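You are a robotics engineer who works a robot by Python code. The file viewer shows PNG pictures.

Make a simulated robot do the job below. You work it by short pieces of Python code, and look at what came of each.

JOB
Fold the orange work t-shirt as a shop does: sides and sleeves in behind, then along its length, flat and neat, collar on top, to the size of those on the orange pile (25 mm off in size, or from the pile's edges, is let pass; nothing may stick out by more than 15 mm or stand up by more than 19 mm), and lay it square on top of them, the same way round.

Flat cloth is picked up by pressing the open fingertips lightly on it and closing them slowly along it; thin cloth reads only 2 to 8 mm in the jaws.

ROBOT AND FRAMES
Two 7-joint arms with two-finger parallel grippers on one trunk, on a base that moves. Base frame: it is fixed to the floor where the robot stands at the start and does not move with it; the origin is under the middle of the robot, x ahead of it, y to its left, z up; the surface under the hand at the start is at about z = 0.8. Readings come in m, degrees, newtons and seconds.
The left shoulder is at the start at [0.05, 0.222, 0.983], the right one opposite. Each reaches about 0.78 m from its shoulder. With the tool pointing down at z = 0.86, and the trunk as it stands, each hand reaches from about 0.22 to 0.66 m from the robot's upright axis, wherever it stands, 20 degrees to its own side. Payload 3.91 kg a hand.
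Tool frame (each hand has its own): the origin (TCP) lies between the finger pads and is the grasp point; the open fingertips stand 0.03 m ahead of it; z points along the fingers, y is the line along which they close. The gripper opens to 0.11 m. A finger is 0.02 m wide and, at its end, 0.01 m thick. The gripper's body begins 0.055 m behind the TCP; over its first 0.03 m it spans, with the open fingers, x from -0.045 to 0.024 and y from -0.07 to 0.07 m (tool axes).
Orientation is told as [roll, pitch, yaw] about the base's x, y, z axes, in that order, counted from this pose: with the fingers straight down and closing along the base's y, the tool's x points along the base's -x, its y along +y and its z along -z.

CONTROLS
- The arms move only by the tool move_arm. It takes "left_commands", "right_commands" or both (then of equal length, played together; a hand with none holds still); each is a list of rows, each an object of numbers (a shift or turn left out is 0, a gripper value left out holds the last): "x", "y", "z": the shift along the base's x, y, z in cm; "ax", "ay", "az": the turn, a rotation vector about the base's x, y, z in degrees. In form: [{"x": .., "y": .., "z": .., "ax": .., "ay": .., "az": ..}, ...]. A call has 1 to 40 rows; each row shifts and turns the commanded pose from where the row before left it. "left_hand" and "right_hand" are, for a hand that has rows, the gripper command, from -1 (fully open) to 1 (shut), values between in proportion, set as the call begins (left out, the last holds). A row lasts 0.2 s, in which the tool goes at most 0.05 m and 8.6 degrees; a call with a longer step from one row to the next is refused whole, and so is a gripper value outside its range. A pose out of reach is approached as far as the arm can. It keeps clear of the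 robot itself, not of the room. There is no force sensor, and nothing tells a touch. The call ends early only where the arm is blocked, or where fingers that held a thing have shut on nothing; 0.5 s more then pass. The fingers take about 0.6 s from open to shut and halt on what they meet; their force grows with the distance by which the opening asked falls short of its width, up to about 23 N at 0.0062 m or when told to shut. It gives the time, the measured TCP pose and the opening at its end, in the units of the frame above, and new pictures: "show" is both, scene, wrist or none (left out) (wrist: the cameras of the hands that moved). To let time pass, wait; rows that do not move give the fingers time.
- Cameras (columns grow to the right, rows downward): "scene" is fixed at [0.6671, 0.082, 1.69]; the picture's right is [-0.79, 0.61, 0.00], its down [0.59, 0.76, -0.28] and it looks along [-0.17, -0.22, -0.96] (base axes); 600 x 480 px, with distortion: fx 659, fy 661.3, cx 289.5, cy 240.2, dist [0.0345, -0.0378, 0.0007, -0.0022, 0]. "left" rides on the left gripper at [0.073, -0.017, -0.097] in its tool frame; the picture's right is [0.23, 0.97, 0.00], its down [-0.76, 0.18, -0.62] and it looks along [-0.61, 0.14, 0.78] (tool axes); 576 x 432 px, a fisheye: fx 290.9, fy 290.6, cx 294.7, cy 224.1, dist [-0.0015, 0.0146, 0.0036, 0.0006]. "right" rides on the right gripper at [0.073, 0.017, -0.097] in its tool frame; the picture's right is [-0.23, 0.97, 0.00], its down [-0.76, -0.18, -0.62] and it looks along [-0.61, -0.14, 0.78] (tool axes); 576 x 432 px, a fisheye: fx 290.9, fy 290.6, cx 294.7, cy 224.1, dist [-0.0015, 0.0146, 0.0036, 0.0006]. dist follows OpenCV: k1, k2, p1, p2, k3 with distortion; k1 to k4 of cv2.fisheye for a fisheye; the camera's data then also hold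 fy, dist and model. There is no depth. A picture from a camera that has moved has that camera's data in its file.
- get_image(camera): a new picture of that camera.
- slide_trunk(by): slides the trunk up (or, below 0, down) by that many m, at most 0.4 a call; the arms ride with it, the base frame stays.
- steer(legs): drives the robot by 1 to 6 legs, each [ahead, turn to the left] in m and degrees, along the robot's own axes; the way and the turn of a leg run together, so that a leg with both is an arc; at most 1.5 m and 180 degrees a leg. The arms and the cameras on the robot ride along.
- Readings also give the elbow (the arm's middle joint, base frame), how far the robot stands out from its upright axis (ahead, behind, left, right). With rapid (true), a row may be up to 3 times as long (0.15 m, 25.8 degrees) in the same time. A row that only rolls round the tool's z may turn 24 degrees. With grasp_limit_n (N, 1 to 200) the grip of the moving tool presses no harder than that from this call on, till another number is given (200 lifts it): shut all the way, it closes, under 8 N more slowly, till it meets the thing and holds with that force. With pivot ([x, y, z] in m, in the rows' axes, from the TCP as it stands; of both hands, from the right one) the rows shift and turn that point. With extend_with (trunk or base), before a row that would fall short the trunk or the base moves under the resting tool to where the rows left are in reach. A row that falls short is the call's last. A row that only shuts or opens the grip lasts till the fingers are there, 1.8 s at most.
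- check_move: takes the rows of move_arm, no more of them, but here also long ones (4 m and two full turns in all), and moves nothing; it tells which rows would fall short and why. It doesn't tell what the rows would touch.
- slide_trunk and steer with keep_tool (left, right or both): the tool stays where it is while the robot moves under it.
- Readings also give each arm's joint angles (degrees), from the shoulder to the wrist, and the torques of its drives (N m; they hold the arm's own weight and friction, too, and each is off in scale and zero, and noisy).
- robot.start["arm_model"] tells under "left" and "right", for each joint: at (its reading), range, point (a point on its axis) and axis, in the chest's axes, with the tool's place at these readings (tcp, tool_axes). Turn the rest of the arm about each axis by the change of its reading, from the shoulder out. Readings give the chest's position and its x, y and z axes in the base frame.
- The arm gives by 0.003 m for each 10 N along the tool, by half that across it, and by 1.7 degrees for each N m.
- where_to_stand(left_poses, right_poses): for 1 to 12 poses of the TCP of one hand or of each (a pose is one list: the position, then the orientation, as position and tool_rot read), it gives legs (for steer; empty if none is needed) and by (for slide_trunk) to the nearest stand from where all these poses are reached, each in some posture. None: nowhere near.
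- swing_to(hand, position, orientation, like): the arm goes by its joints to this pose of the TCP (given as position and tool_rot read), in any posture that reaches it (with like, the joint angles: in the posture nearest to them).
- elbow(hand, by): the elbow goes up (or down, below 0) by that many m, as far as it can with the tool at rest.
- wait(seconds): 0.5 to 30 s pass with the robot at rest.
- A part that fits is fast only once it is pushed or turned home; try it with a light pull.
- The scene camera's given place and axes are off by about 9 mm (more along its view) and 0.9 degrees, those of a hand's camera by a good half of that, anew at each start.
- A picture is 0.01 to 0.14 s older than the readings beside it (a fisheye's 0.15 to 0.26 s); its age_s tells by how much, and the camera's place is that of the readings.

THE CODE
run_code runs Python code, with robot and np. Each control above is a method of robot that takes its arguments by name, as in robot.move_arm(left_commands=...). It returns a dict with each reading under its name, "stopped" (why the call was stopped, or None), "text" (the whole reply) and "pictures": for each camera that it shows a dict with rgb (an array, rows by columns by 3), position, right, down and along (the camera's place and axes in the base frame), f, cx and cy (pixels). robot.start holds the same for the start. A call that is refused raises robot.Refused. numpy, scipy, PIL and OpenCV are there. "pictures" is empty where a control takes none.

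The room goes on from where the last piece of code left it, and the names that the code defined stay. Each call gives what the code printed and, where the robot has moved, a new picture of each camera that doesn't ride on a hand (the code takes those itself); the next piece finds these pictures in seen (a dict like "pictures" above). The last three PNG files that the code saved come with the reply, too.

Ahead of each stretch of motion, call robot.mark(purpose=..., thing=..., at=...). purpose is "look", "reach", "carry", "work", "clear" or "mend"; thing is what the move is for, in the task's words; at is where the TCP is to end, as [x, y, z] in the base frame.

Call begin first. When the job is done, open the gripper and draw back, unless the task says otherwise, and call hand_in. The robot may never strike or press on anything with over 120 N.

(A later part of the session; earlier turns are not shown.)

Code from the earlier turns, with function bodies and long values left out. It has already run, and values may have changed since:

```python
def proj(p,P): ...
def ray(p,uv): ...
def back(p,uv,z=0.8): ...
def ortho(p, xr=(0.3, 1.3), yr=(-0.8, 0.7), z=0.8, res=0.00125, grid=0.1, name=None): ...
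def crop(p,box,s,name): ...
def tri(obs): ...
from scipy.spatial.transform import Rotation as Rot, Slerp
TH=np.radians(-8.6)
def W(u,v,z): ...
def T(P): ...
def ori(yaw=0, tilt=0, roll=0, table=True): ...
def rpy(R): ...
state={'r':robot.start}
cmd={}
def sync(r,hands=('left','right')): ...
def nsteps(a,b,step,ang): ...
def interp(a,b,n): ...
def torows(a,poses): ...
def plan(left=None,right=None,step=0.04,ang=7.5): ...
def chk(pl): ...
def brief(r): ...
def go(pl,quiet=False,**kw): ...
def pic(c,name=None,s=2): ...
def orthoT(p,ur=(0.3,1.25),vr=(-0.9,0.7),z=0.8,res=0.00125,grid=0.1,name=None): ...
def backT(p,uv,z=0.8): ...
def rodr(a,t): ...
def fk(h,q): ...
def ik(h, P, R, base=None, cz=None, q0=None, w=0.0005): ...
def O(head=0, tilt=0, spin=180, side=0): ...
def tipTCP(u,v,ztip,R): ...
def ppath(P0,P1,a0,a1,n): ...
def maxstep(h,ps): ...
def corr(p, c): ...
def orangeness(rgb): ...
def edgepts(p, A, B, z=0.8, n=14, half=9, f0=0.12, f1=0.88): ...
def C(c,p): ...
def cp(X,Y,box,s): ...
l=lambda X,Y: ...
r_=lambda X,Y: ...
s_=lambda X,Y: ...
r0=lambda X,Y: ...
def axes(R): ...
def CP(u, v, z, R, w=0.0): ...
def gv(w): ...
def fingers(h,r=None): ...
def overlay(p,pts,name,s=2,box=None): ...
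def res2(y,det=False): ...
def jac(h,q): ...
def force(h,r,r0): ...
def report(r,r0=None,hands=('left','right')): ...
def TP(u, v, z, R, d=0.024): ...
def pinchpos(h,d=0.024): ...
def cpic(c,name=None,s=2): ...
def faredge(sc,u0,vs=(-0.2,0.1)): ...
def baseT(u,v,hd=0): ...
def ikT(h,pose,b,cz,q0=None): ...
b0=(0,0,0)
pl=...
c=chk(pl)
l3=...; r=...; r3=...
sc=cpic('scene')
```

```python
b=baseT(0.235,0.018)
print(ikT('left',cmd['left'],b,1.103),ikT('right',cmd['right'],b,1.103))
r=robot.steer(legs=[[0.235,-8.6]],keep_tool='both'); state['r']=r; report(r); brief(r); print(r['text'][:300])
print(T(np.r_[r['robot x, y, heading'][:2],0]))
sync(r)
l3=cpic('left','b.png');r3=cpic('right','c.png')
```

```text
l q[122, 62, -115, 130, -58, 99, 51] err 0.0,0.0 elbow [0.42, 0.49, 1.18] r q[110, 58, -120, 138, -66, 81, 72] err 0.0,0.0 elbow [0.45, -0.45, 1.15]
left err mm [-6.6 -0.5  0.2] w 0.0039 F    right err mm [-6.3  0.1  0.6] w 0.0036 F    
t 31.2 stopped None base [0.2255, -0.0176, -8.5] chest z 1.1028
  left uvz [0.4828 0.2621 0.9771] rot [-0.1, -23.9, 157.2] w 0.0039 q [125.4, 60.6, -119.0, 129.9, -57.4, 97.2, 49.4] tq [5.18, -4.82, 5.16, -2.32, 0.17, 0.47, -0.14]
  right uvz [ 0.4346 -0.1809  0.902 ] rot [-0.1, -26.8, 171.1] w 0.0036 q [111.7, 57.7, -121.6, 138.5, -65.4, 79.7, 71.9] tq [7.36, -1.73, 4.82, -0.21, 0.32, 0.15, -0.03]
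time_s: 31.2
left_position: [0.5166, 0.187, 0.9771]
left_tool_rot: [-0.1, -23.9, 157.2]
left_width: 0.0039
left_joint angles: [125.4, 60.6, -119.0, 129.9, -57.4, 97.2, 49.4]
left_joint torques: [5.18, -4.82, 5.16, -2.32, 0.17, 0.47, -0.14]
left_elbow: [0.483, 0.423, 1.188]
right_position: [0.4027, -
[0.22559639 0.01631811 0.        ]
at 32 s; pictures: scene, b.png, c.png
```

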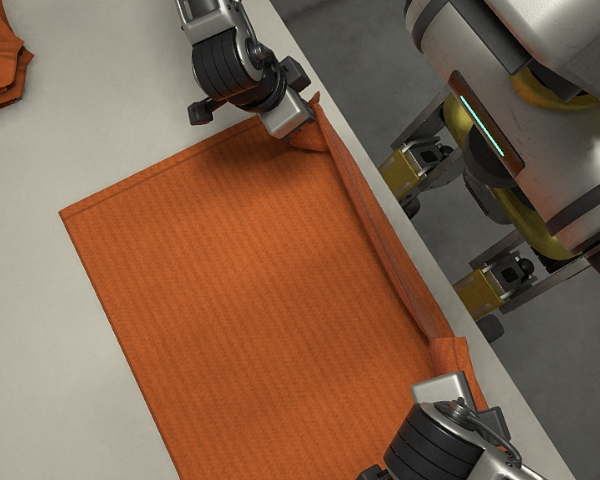

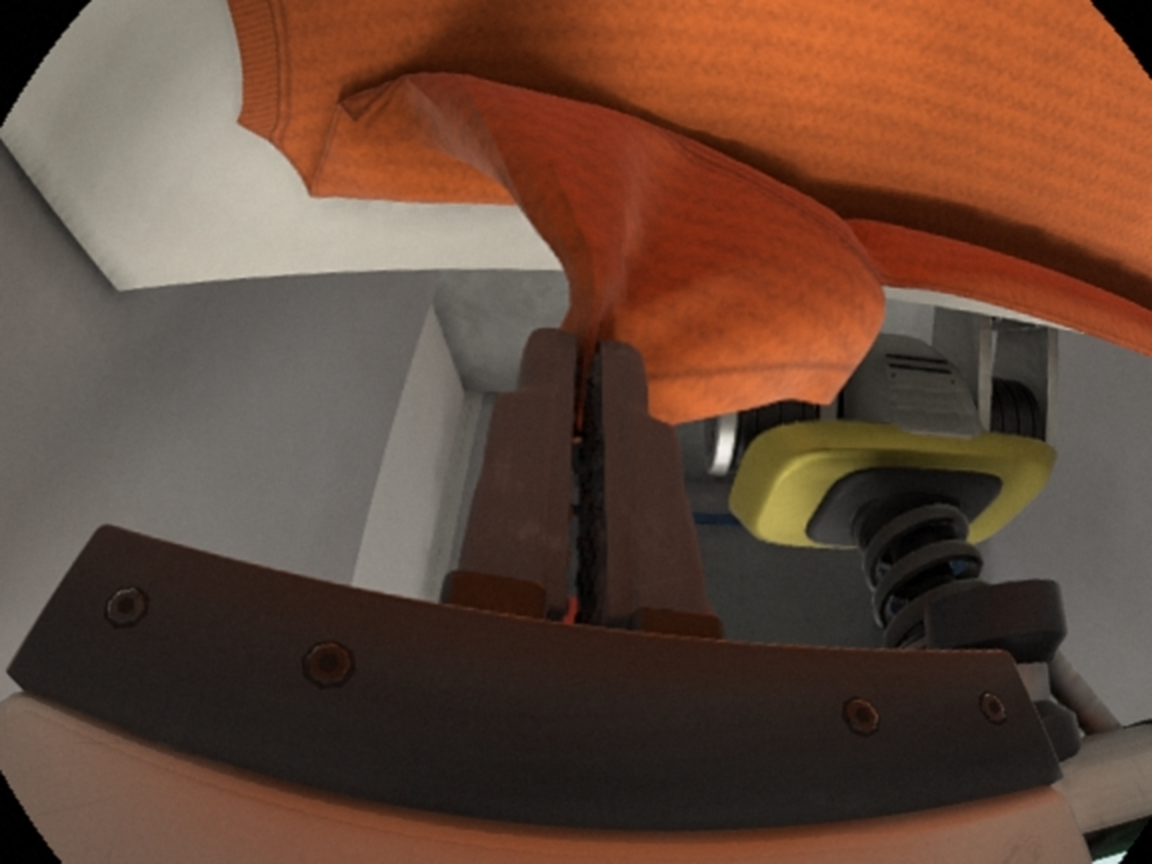

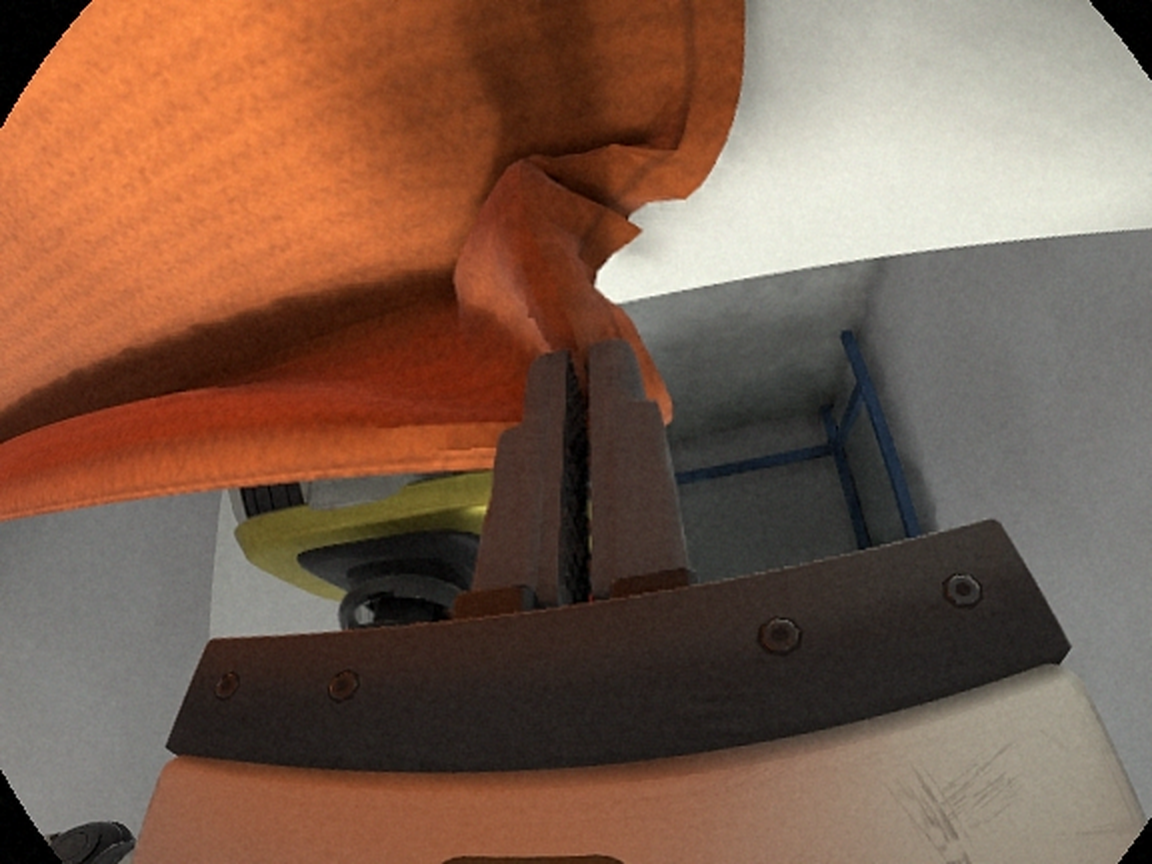

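```python
pl=plan(left=[TP(0.535,0.262,0.915,O(-24,-36)),TP(0.578,0.26,0.852,O(-32,-48))],
        right=[TP(0.452,-0.184,0.868,O(0,-39)),TP(0.468,-0.188,0.845,O(0,-50))],step=0.018)
c=chk(pl)
if 'fall short' not in c['text']:
    r=go(pl)
    l3=cpic('left','b.png');r3=cpic('right','c.png')
    sc=cpic('scene');orthoT(sc,(0.25,0.85),(-0.4,0.45),z=0.806,res=0.0008,grid=0.05,name='a.png')
```

```text
10 rows: every row is in reach
t 34.1 stopped None base [0.2256, -0.0176, -8.5] chest z 1.1037
  left uvz [0.5926 0.2503 0.8679] rot [0.2, -48.0, 139.2] w 0.0039 q [99.0, 28.0, -125.0, 86.7, -62.6, 105.6, 18.9] tq [9.92, -0.13, 5.22, -1.8, 0.0, 0.85, -0.09]
  right uvz [ 0.4863 -0.1882  0.8604] rot [-0.1, -49.8, 171.4] w 0.0036 q [96.9, 45.7, -122.8, 108.7, -51.6, 90.2, 51.9] tq [10.07, 0.02, 5.68, -0.24, 0.53, 0.58, -0.05]
at 34 s; pictures: scene, b.png, c.png, a.png
```

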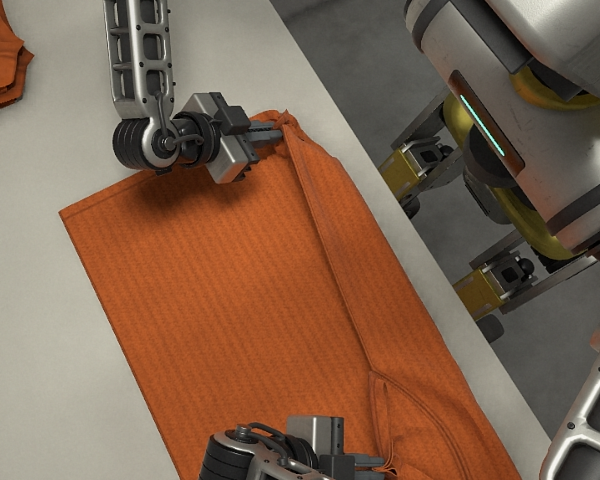

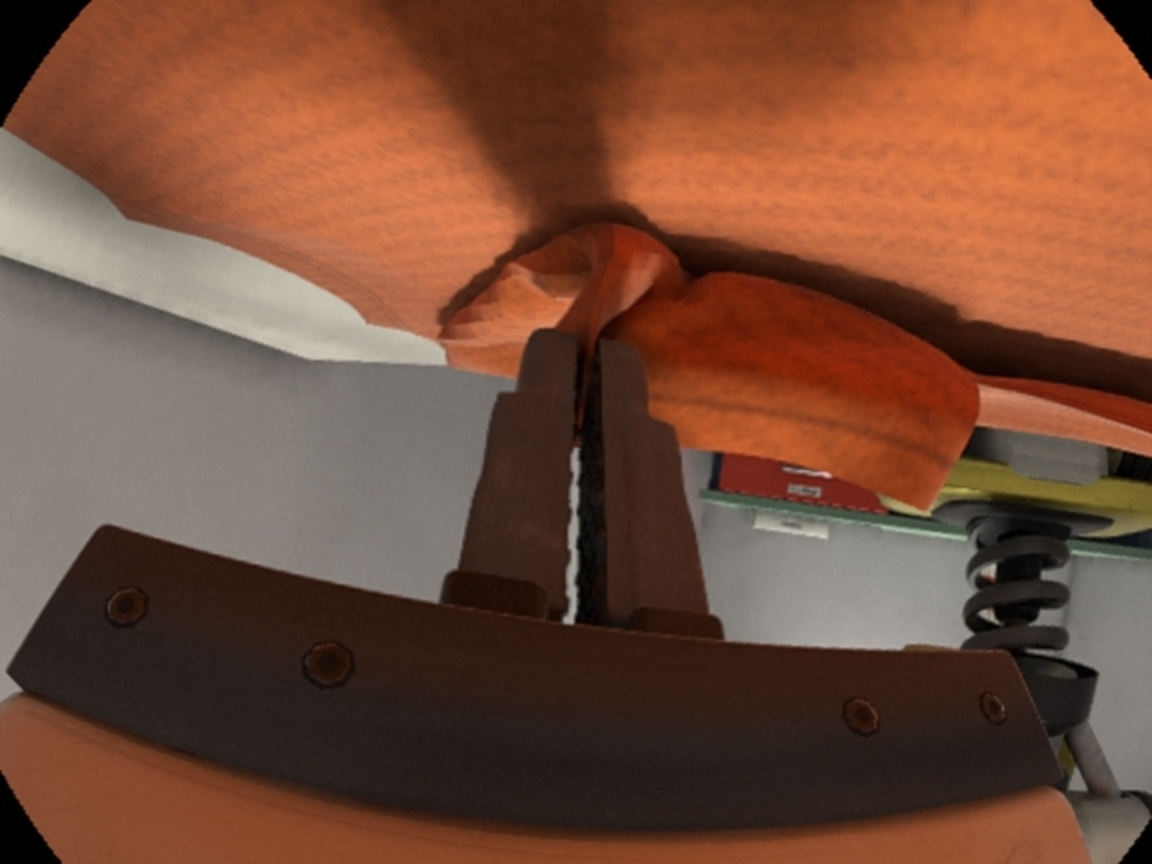

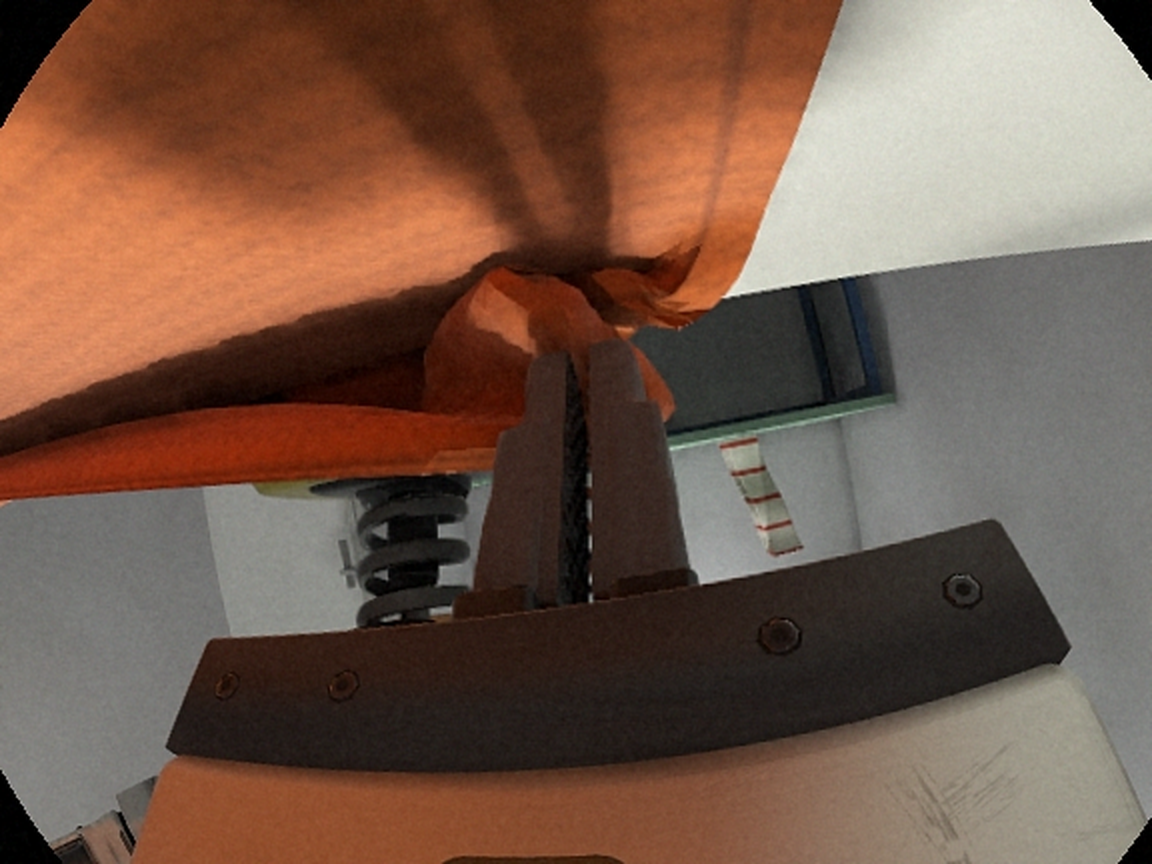

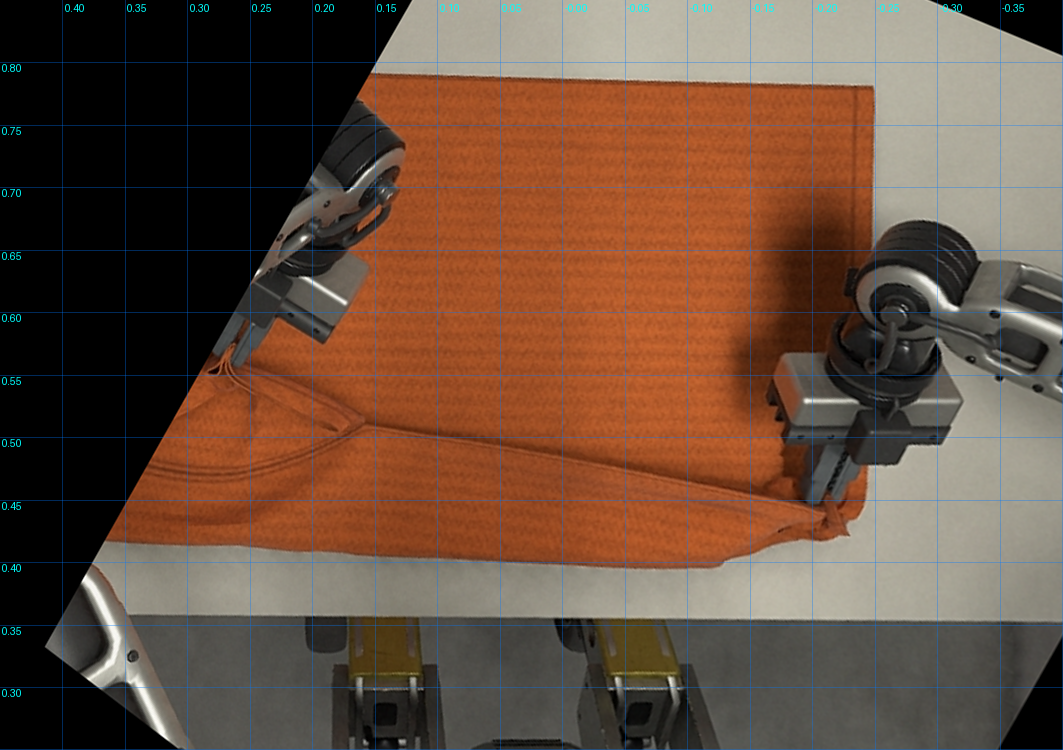

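```python
crop(sc,(230,85,350,185),9,'a.png');crop(r3,(190,100,400,240),5,'b.png');crop(sc,(330,350,530,480),5,'c.png')
```

```text
at 34 s; pictures: a.png, b.png, c.png
```

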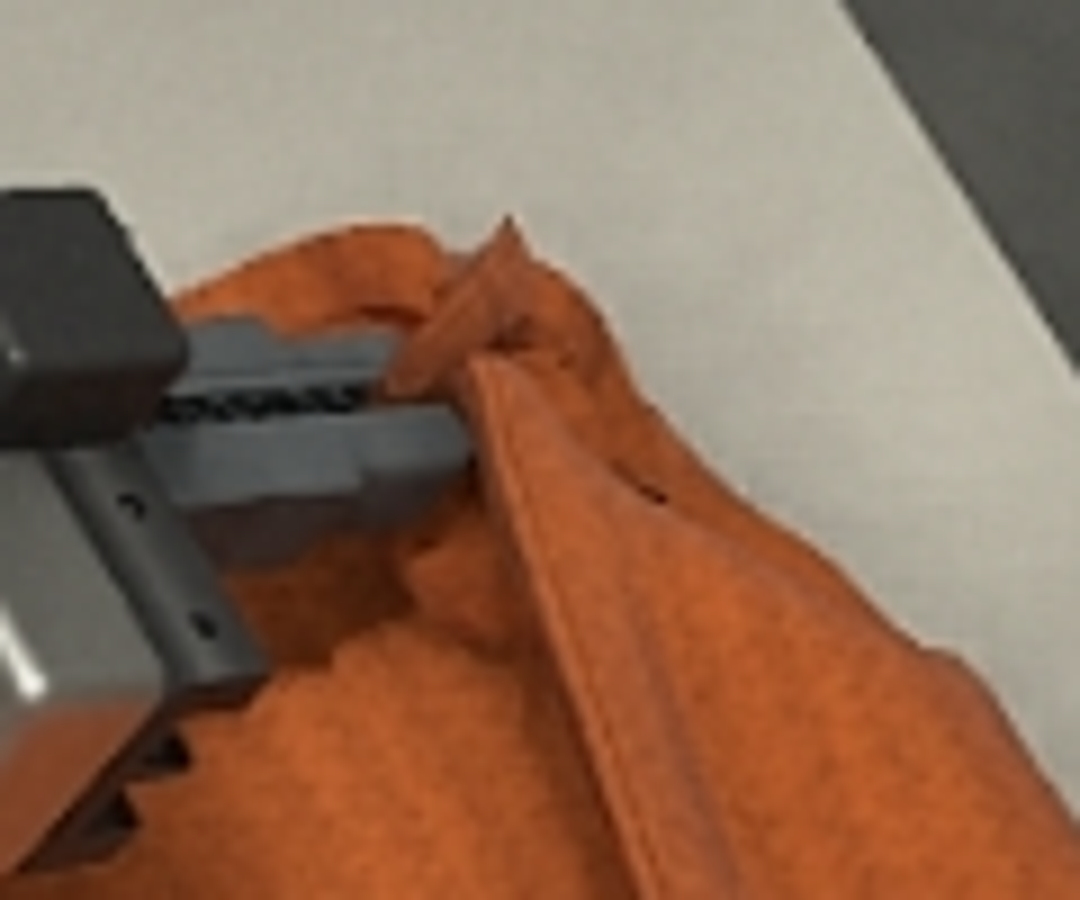

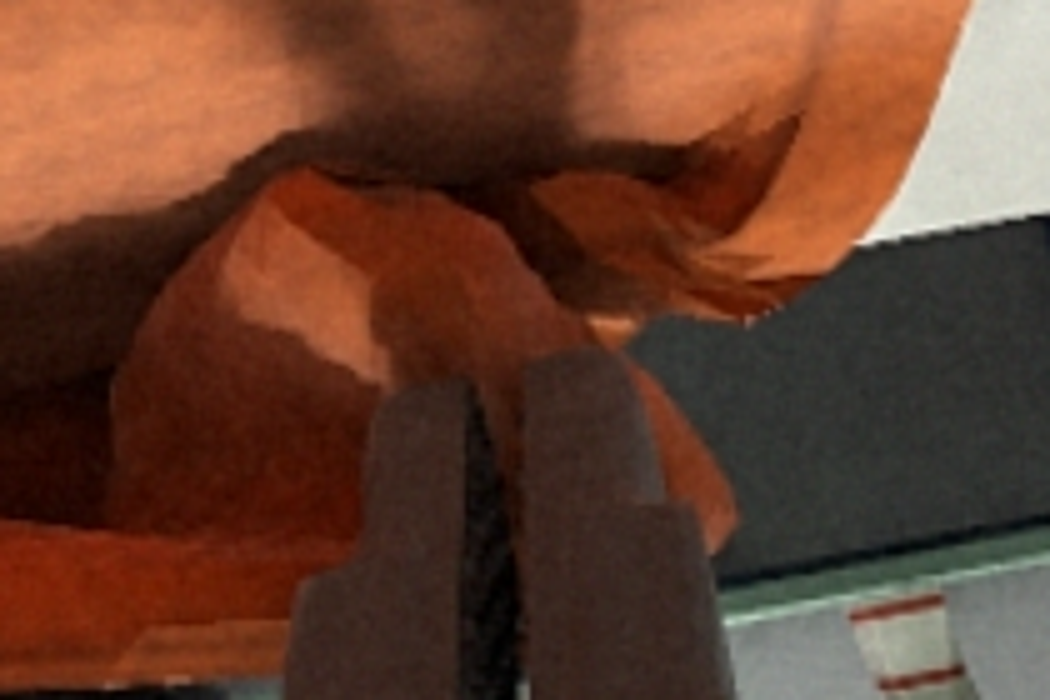

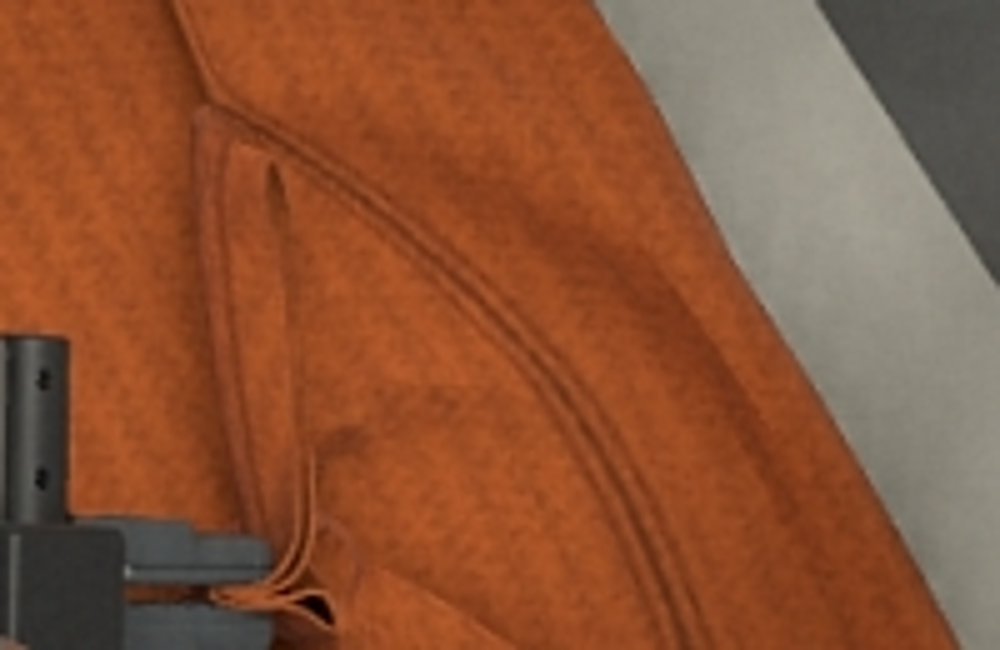

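```python
robot.mark(purpose='clear',thing='near side flap of the t-shirt',at=W(0.68,0.23,0.92).tolist())
pl=plan(left=[TP(0.592,0.252,0.848,O(-32,-48)),TP(0.63,0.232,0.85,O(-32,-46)),TP(0.68,0.23,0.90,O(-22,-25))],
        right=[TP(0.482,-0.196,0.842,O(0,-50)),TP(0.525,-0.212,0.845,O(0,-48)),TP(0.60,-0.21,0.90,O(0,-27))],step=[0.006,0.015,0.03])
c=chk(pl)
if 'fall short' not in c['text']:
    r=go(pl,left_hand=gv(0.045),right_hand=gv(0.045))
    l3=cpic('left','b.png');r3=cpic('right','c.png')
    sc=cpic('scene');orthoT(sc,(0.25,0.85),(-0.4,0.45),z=0.806,res=0.0008,grid=0.05,name='a.png')
```

```text
11 rows: every row is in reach
t 37.3 stopped None base [0.2256, -0.0176, -8.5] chest z 1.1027
  left uvz [0.6896 0.226  0.9223] rot [0.1, -25.1, 149.2] w 0.0452 q [104.8, 28.3, -116.8, 75.0, -63.7, 98.7, 18.5] tq [10.21, -1.61, 6.01, -2.87, 0.09, 0.72, -0.21]
  right uvz [ 0.6111 -0.2095  0.9222] rot [0.1, -27.2, 171.3] w 0.045 q [108.3, 44.6, -117.6, 96.5, -58.8, 93.5, 45.2] tq [10.96, -1.2, 6.23, -1.37, 0.25, 0.27, -0.04]
at 37 s; pictures: scene, b.png, c.png, a.png
```

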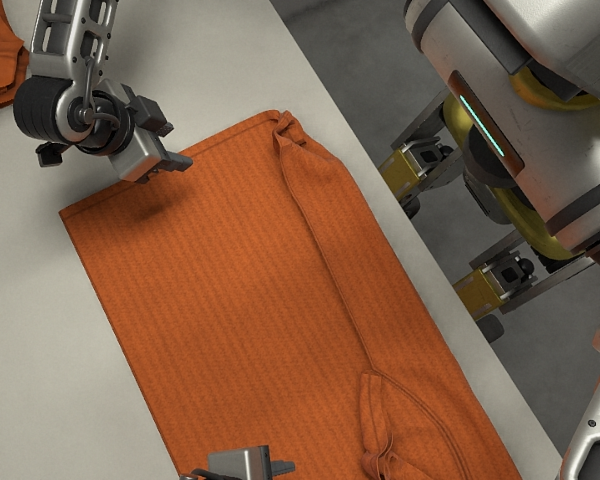

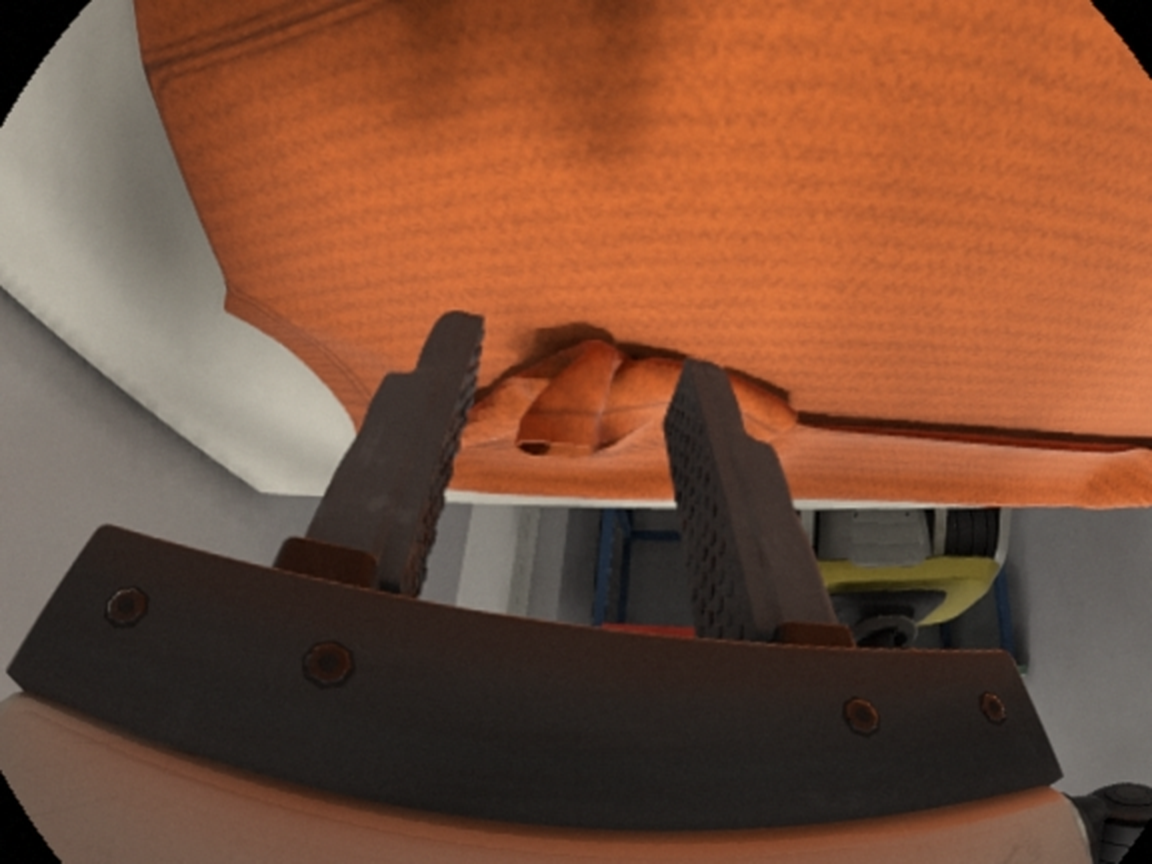

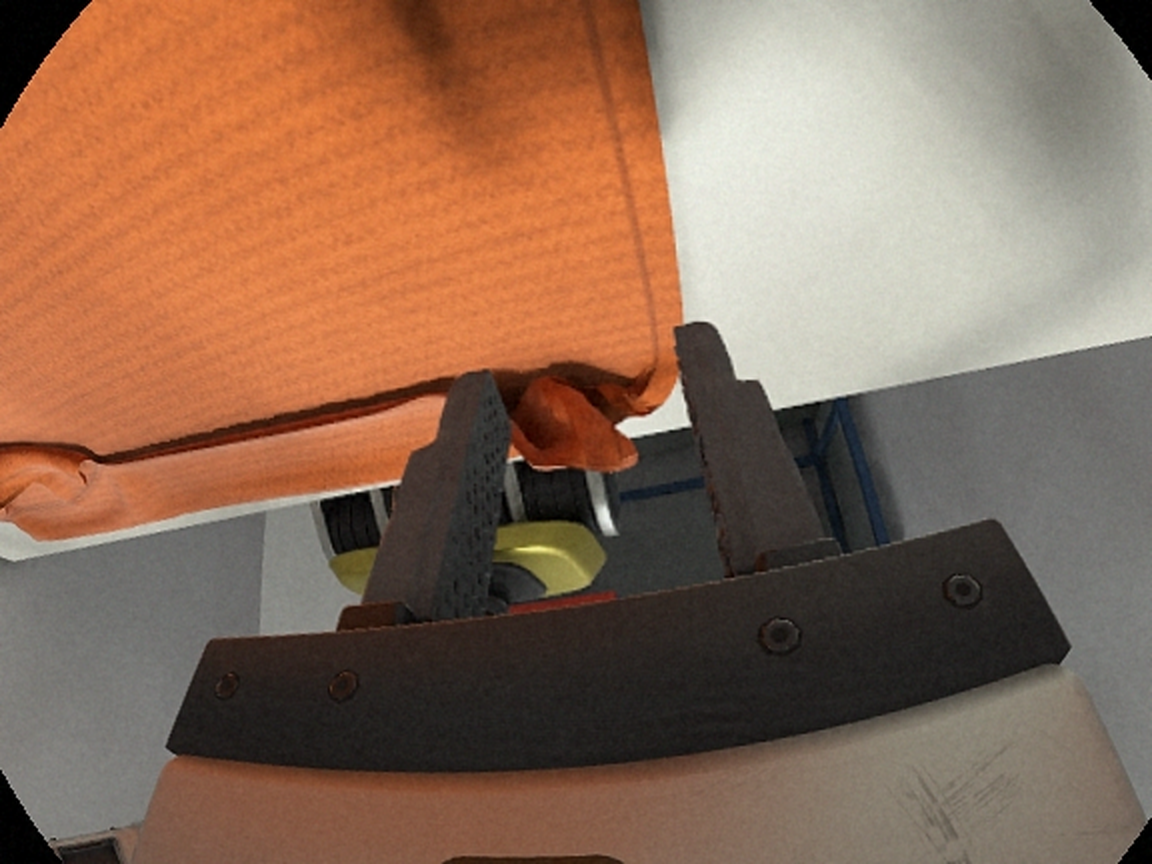

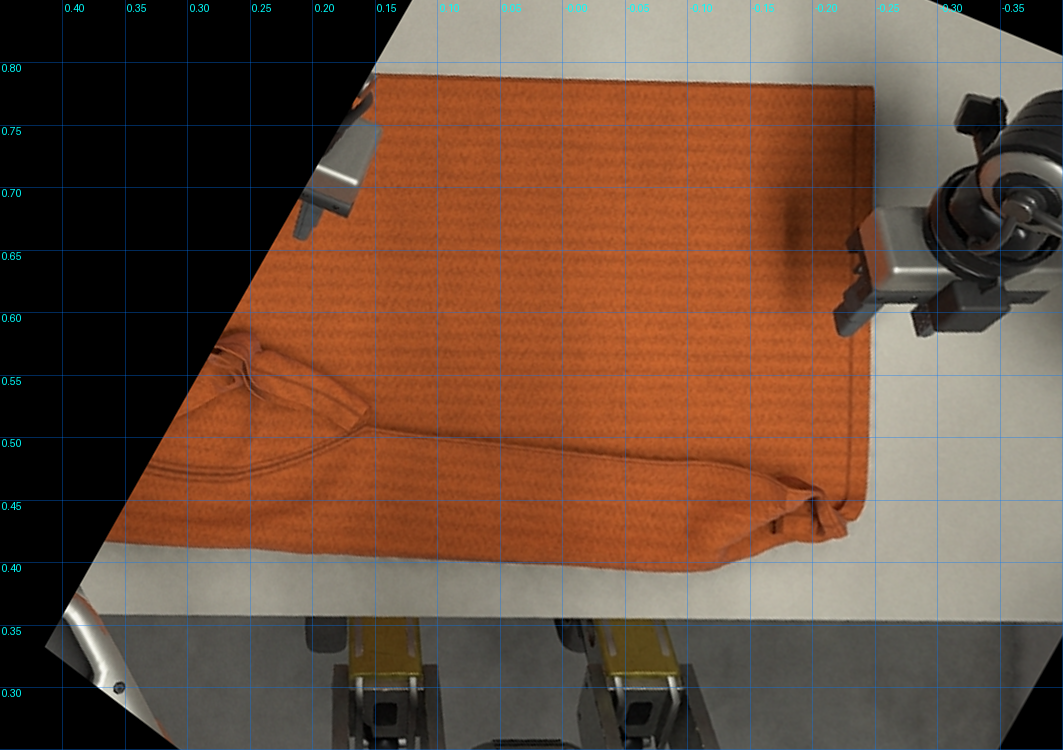

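```python
crop(sc,(245,95,345,195),10,'a.png');crop(r3,(215,165,345,250),9,'b.png');crop(sc,(340,360,460,480),8,'c.png')
```

```text
at 37 s; pictures: a.png, b.png, c.png
```

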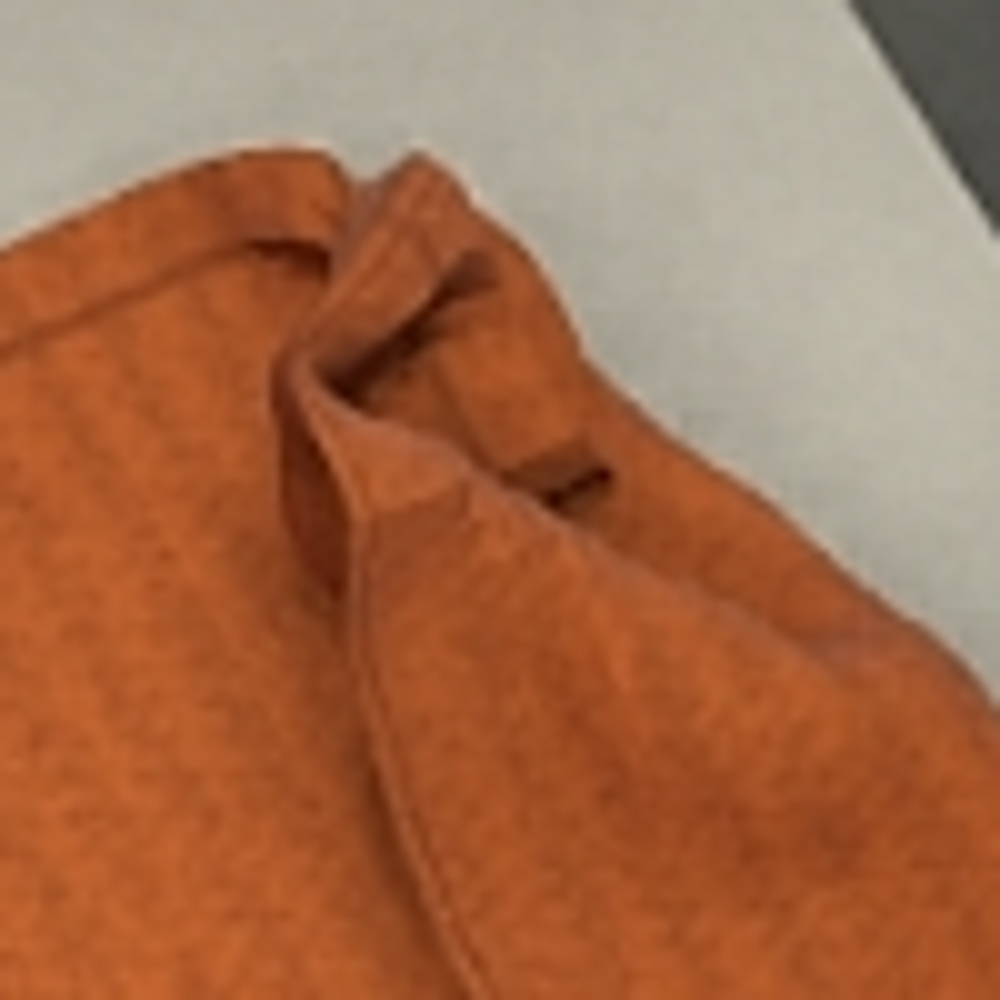

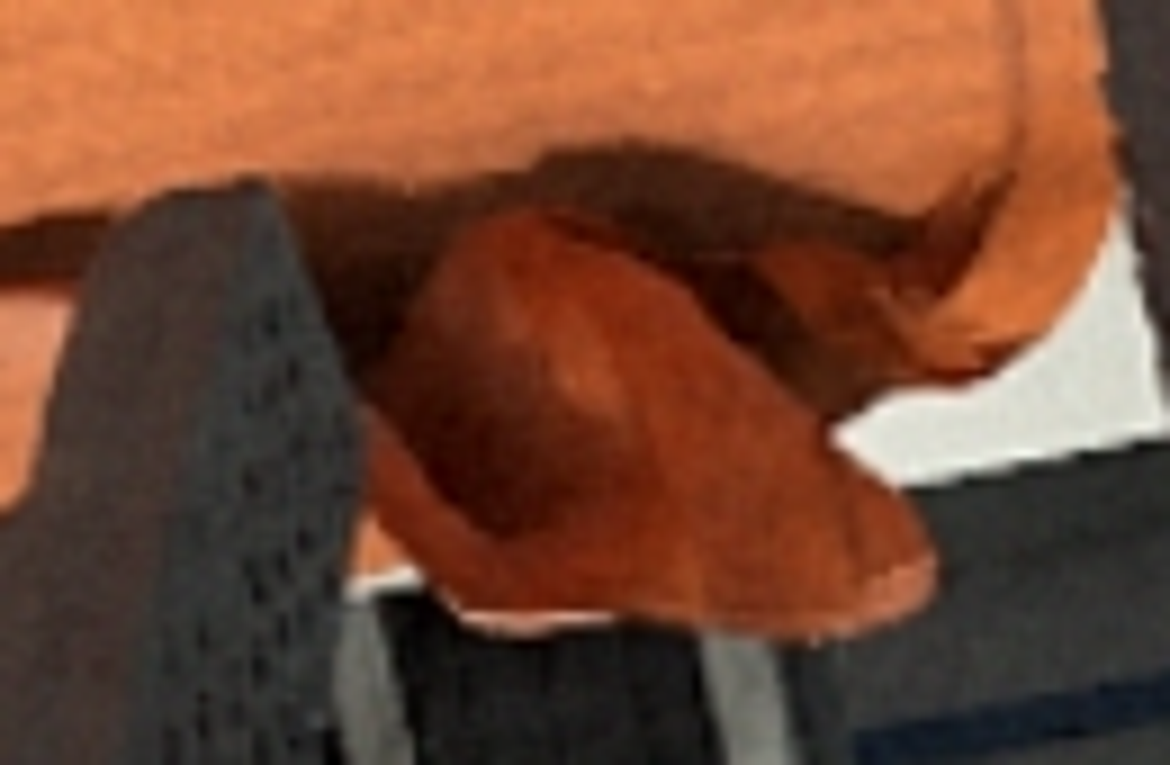

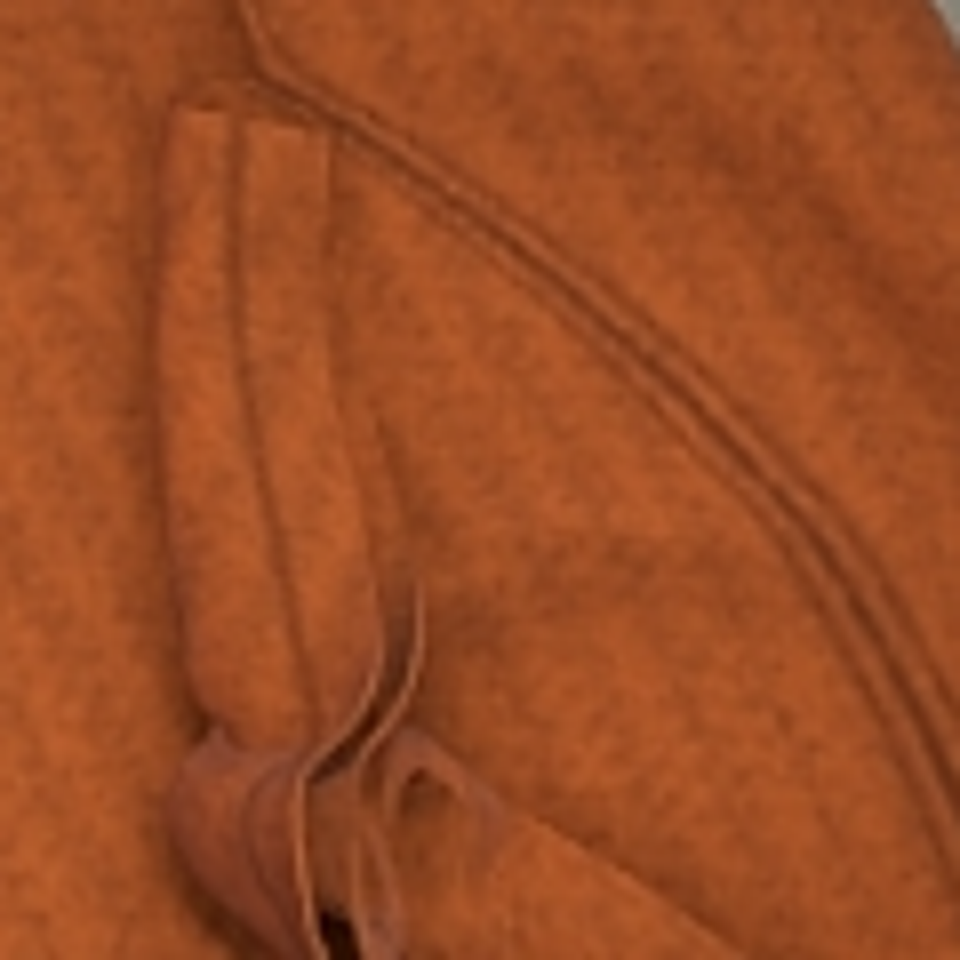

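```python
crop(l3,(215,145,425,260),6,'a.png');crop(r3,(0,205,110,285),9,'b.png')
orthoT(l3,(0.35,0.9),(0.0,0.55),z=0.806,res=0.0006,grid=0.05,name='c.png')
```

```text
at 37 s; pictures: a.png, b.png, c.png
```

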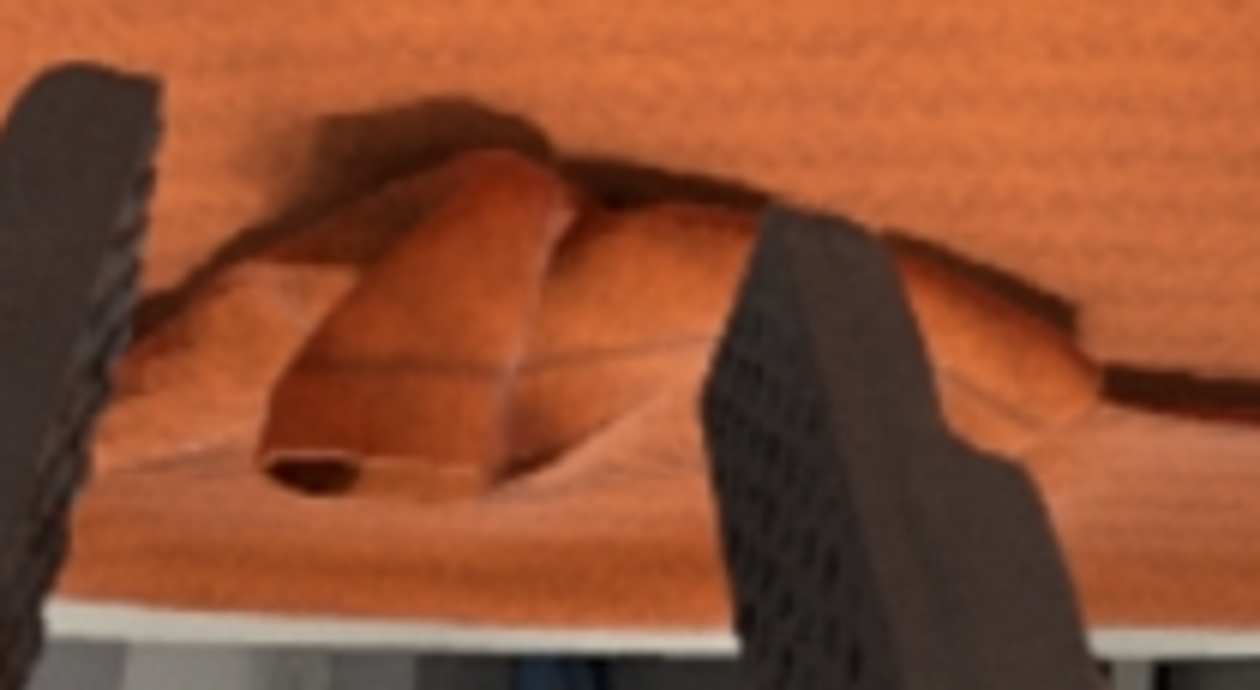

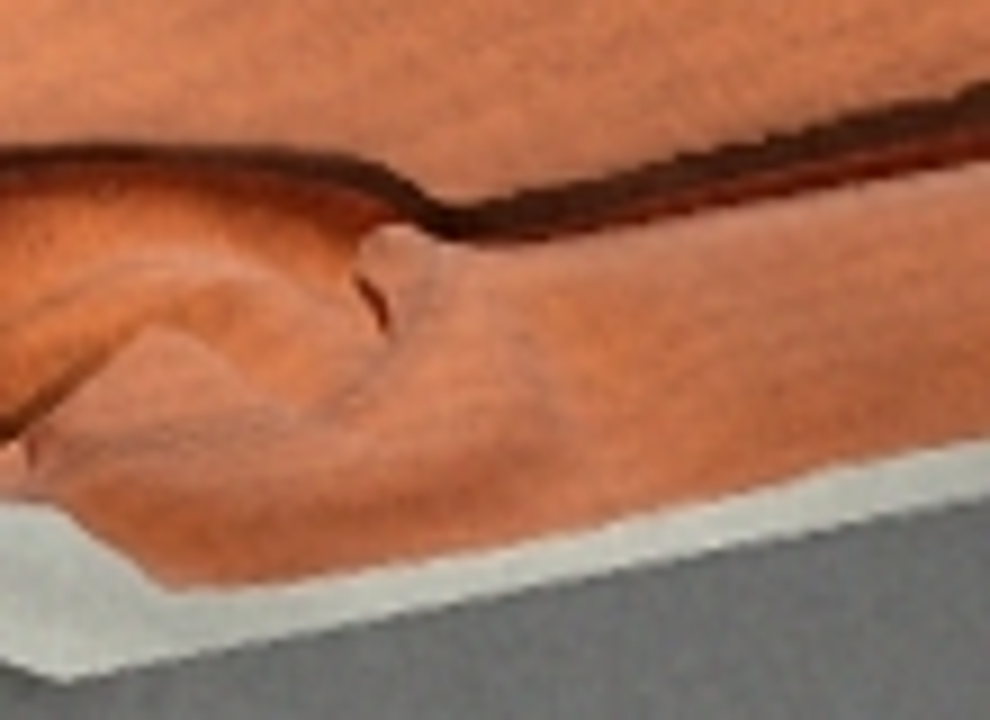

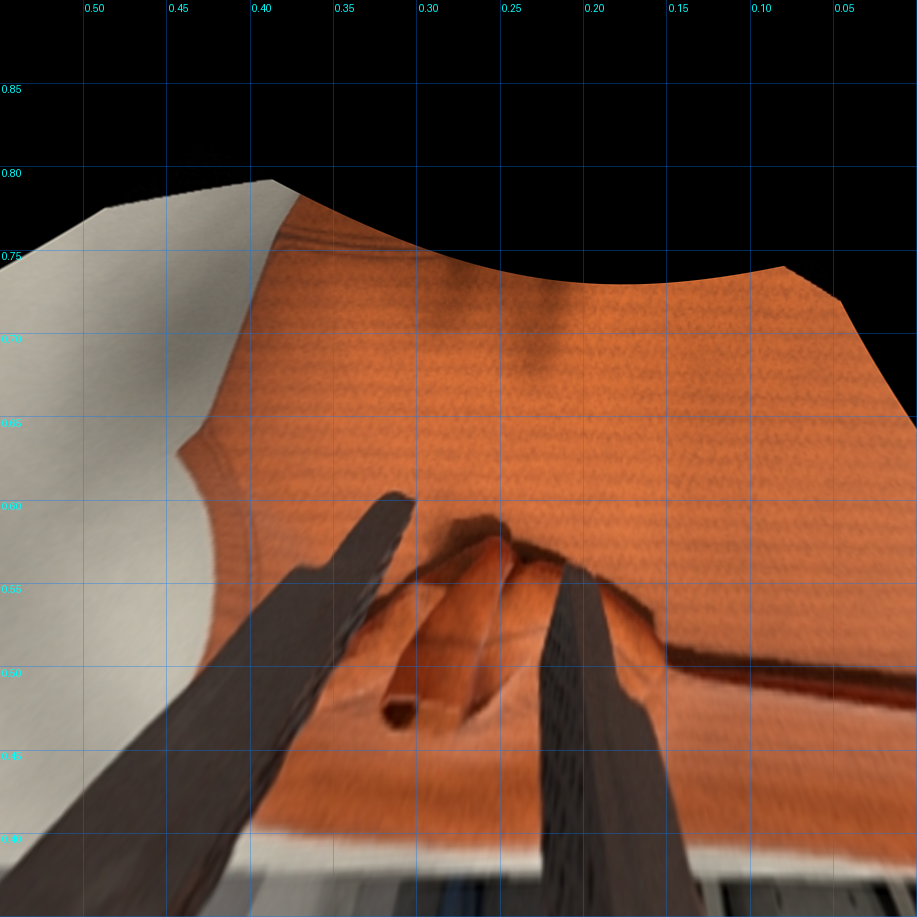

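```python
sA=lambda X,Y:cp(X,Y,(245,95),10); rA_=lambda X,Y:cp(X,Y,(215,165),9)
def best_match(p1,uv1,p2,poly):
    poly=np.array(poly,float); pts=np.concatenate([np.linspace(poly[i],poly[i+1],30) for i in range(len(poly)-1)])
    best=None
    for q in pts:
        X,e=tri([(p1,uv1),(p2,q)]); c=np.abs(e).sum()
        if best is None or c<best[0]: best=(c,X,q)
    return T(best[1]).round(4),round(best[0],1),best[2].round(1)
X,e=tri([(sc,sA(415,155)),(r3,rA_(935,585))]);print('tip',T(X).round(4),e)
poly=[rA_(*a) for a in [(935,585),(870,625),(800,637),(650,615),(480,630),(440,600),(365,510)]]
for a in [(400,200),(350,270),(295,355),(320,420),(355,520)]: print(a,best_match(sc,sA(*a),r3,poly))
sB=lambda X,Y:cp(X,Y,(340,360),8); lB=lambda X,Y:cp(X,Y,(215,145),6)
poly=[lB(*a) for a in [(262,460),(360,458),(485,462),(510,470),(560,445),(660,385),(700,365)]]
for a in [(320,950),(300,860),(305,778),(375,690),(380,600)]: print(a,best_match(sc,sB(*a),l3,poly))
for z in (0.83,0.84,0.85): print(z,backT(l3,[lB(262,462),lB(490,465),lB(330,492)],z).round(3).tolist())
```

```text
tip [ 0.4344 -0.2066  0.8524] [array([-0.1, -0.5]), array([-0.6, -0.2])]
(400, 200) (array([ 0.4416, -0.1978,  0.8592]), np.float64(0.0), array([309.6, 234.3]))
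(350, 270) (array([ 0.4537, -0.1903,  0.8631]), np.float64(0.2), array([301.1, 235. ]))
(295, 355) (array([ 0.4671, -0.1819,  0.8649]), np.float64(0.0), array([290.2, 233.4]))
(320, 420) (array([ 0.4685, -0.1724,  0.8636]), np.float64(0.0), array([280.3, 233.5]))
(355, 520) (array([ 0.4711, -0.1581,  0.8608]), np.float64(0.0), array([265.3, 232.6]))
(320, 950) (array([0.5774, 0.2716, 0.86  ]), np.float64(0.2), array([269.5, 221. ]))
(300, 860) (array([0.5731, 0.2596, 0.8579]), np.float64(0.1), array([284.6, 221.2]))
(305, 778) (array([0.5662, 0.2505, 0.8549]), np.float64(0.0), array([296.7, 222. ]))
(375, 690) (array([0.5491, 0.246 , 0.8434]), np.float64(0.1), array([305.6, 219.9]))
(380, 600) (array([0.5398, 0.2362, 0.8304]), np.float64(0.2), array([317.7, 212.9]))
0.83 [[0.522, 0.303, 0.83], [0.52, 0.261, 0.83], [0.51, 0.294, 0.83]]
0.84 [[0.54, 0.296, 0.84], [0.539, 0.257, 0.84], [0.529, 0.287, 0.84]]
0.85 [[0.558, 0.289, 0.85], [0.557, 0.253, 0.85], [0.548, 0.281, 0.85]]
at 37 s; pictures: none, as the robot has not moved
```

```python
def curb(): return state['r']['robot x, y, heading'],state['r']['chest position'][2]
b,cz=curb()
for ps_ in [TP(0.568,0.272,0.845,O(-15,0,90)),TP(0.59,0.272,0.872,O(-25,-20,90)),TP(0.638,0.268,0.825,O(-32,-55,90)),TP(0.638,0.268,0.825,O(-32,-45,90))]:
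    print(ikT('left',ps_,b,cz,q0=[105,30,-117,75,-64,98,-70]))
print('far pick')
for tl in (0,10,15,20):
    print(tl,ikT('left',CP(0.895,0.255,0.80,O(-32,tl,90)),b,cz,q0=[105,30,-117,45,-64,98,-70]))
print(ikT('right',CP(0.77,-0.23,0.80,O(0,0,270)),b,cz,q0=[105,40,-117,75,-64,98,-45]))
print('far release')
b2=baseT(0.02,0.016)
print(ikT('left',TP(0.47,0.26,0.83,O(32,55,90)),b2,cz,q0=[105,50,-117,125,-120,60,20]))
print(ikT('right',TP(0.58,-0.23,0.825,O(0,55,270)),b2,cz,q0=[105,50,-117,125,-120,60,0]))
```

```text
l q[106, 66, -118, 127, -93, 75, -45] err 0.0,0.0 elbow [0.41, 0.5, 1.13]
l q[109, 48, -120, 107, -73, 90, -63] err 0.0,0.0 elbow [0.48, 0.45, 1.16]
l q[90, 14, -129, 55, -64, 114, -89] err 0.0,0.0 elbow [0.57, 0.3, 1.09]
l q[93, 22, -124, 67, -67, 106, -83] err 0.0,0.0 elbow [0.56, 0.34, 1.11]
far pick
0 l q[82, 5, -93, 8, -87, 79, -119] err 27.7,3.3 elbow [0.57, 0.25, 1.06]
10 l q[82, 7, -92, 8, -83, 72, -123] err 5.7,0.7 elbow [0.57, 0.26, 1.06]
15 l q[85, 16, -110, 25, -65, 63, -117] err 0.0,0.0 elbow [0.56, 0.3, 1.07]
20 l q[86, 23, -109, 38, -68, 56, -112] err 0.0,0.0 elbow [0.56, 0.34, 1.08]
r q[95, 35, -116, 71, -78, 70, -57] err 0.0,0.0 elbow [0.53, -0.36, 1.12]
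far release
l q[95, 38, -130, 126, -153, 96, 45] err 0.0,0.0 elbow [0.31, 0.41, 1.11]
r q[52, 56, -72, 109, -163, 55, -20] err 4.7,1.7 elbow [0.22, -0.44, 1.0]
at 37 s; pictures: none, as the robot has not moved
```

```python
def tpath(segs):
    # segs: list of (u,v,z,head,tilt,spin[,side]) with counts: [(pose0),(pose1,n1),...]
    out=[];a=np.array(segs[0],float)
    for b_,n in segs[1:]:
        b_=np.array(b_,float)
        for k in range(1,n+1):
            c=a+(b_-a)*k/n; out.append(TP(*c[:3],O(*c[3:])))
        a=b_
    return out
pl={'left':tpath([(0.68,0.23,0.90,-22,-25,180),((0.568,0.272,0.905,-15,0,90),11),((0.568,0.272,0.882,-15,0,90),2)]),
    'right':tpath([(0.60,-0.21,0.90,0,-27,180),((0.765,-0.225,0.90,0,0,270),12),((0.768,-0.225,0.885,0,0,270),1)])}
print([maxstep(h,p) for h,p in pl.items()])
c=chk(pl)
if 'fall short' not in c['text']:
    robot.mark(purpose='mend',thing='curled near sleeve of the t-shirt',at=pl['left'][-1][0].tolist())
    r=go(pl)
    l3=cpic('left','b.png');r3=cpic('right','c.png')
```

```text
[(np.float64(1.1833830324960835), np.float64(7.9359826649500995)), (np.float64(1.5297058540778368), np.float64(7.829768134177493))]
13 rows: every row is in reach
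t 40.3 stopped None base [0.2256, -0.0176, -8.5] chest z 1.1024
  left uvz [0.5679 0.2718 0.9062] rot [0.0, 0.0, 66.3] w 0.0452 q [108.7, 67.0, -112.5, 128.1, -87.5, 81.5, -45.6] tq [5.68, -3.29, 6.04, -0.42, -0.04, 0.14, -0.02]
  right uvz [ 0.7684 -0.2251  0.9095] rot [-0.1, 0.0, -98.6] w 0.045 q [99.5, 37.8, -106.8, 74.3, -79.7, 81.7, -55.2] tq [13.75, -0.49, 6.6, -1.2, -0.08, -0.1, 0.05]
at 40 s; pictures: scene, b.png, c.png
```

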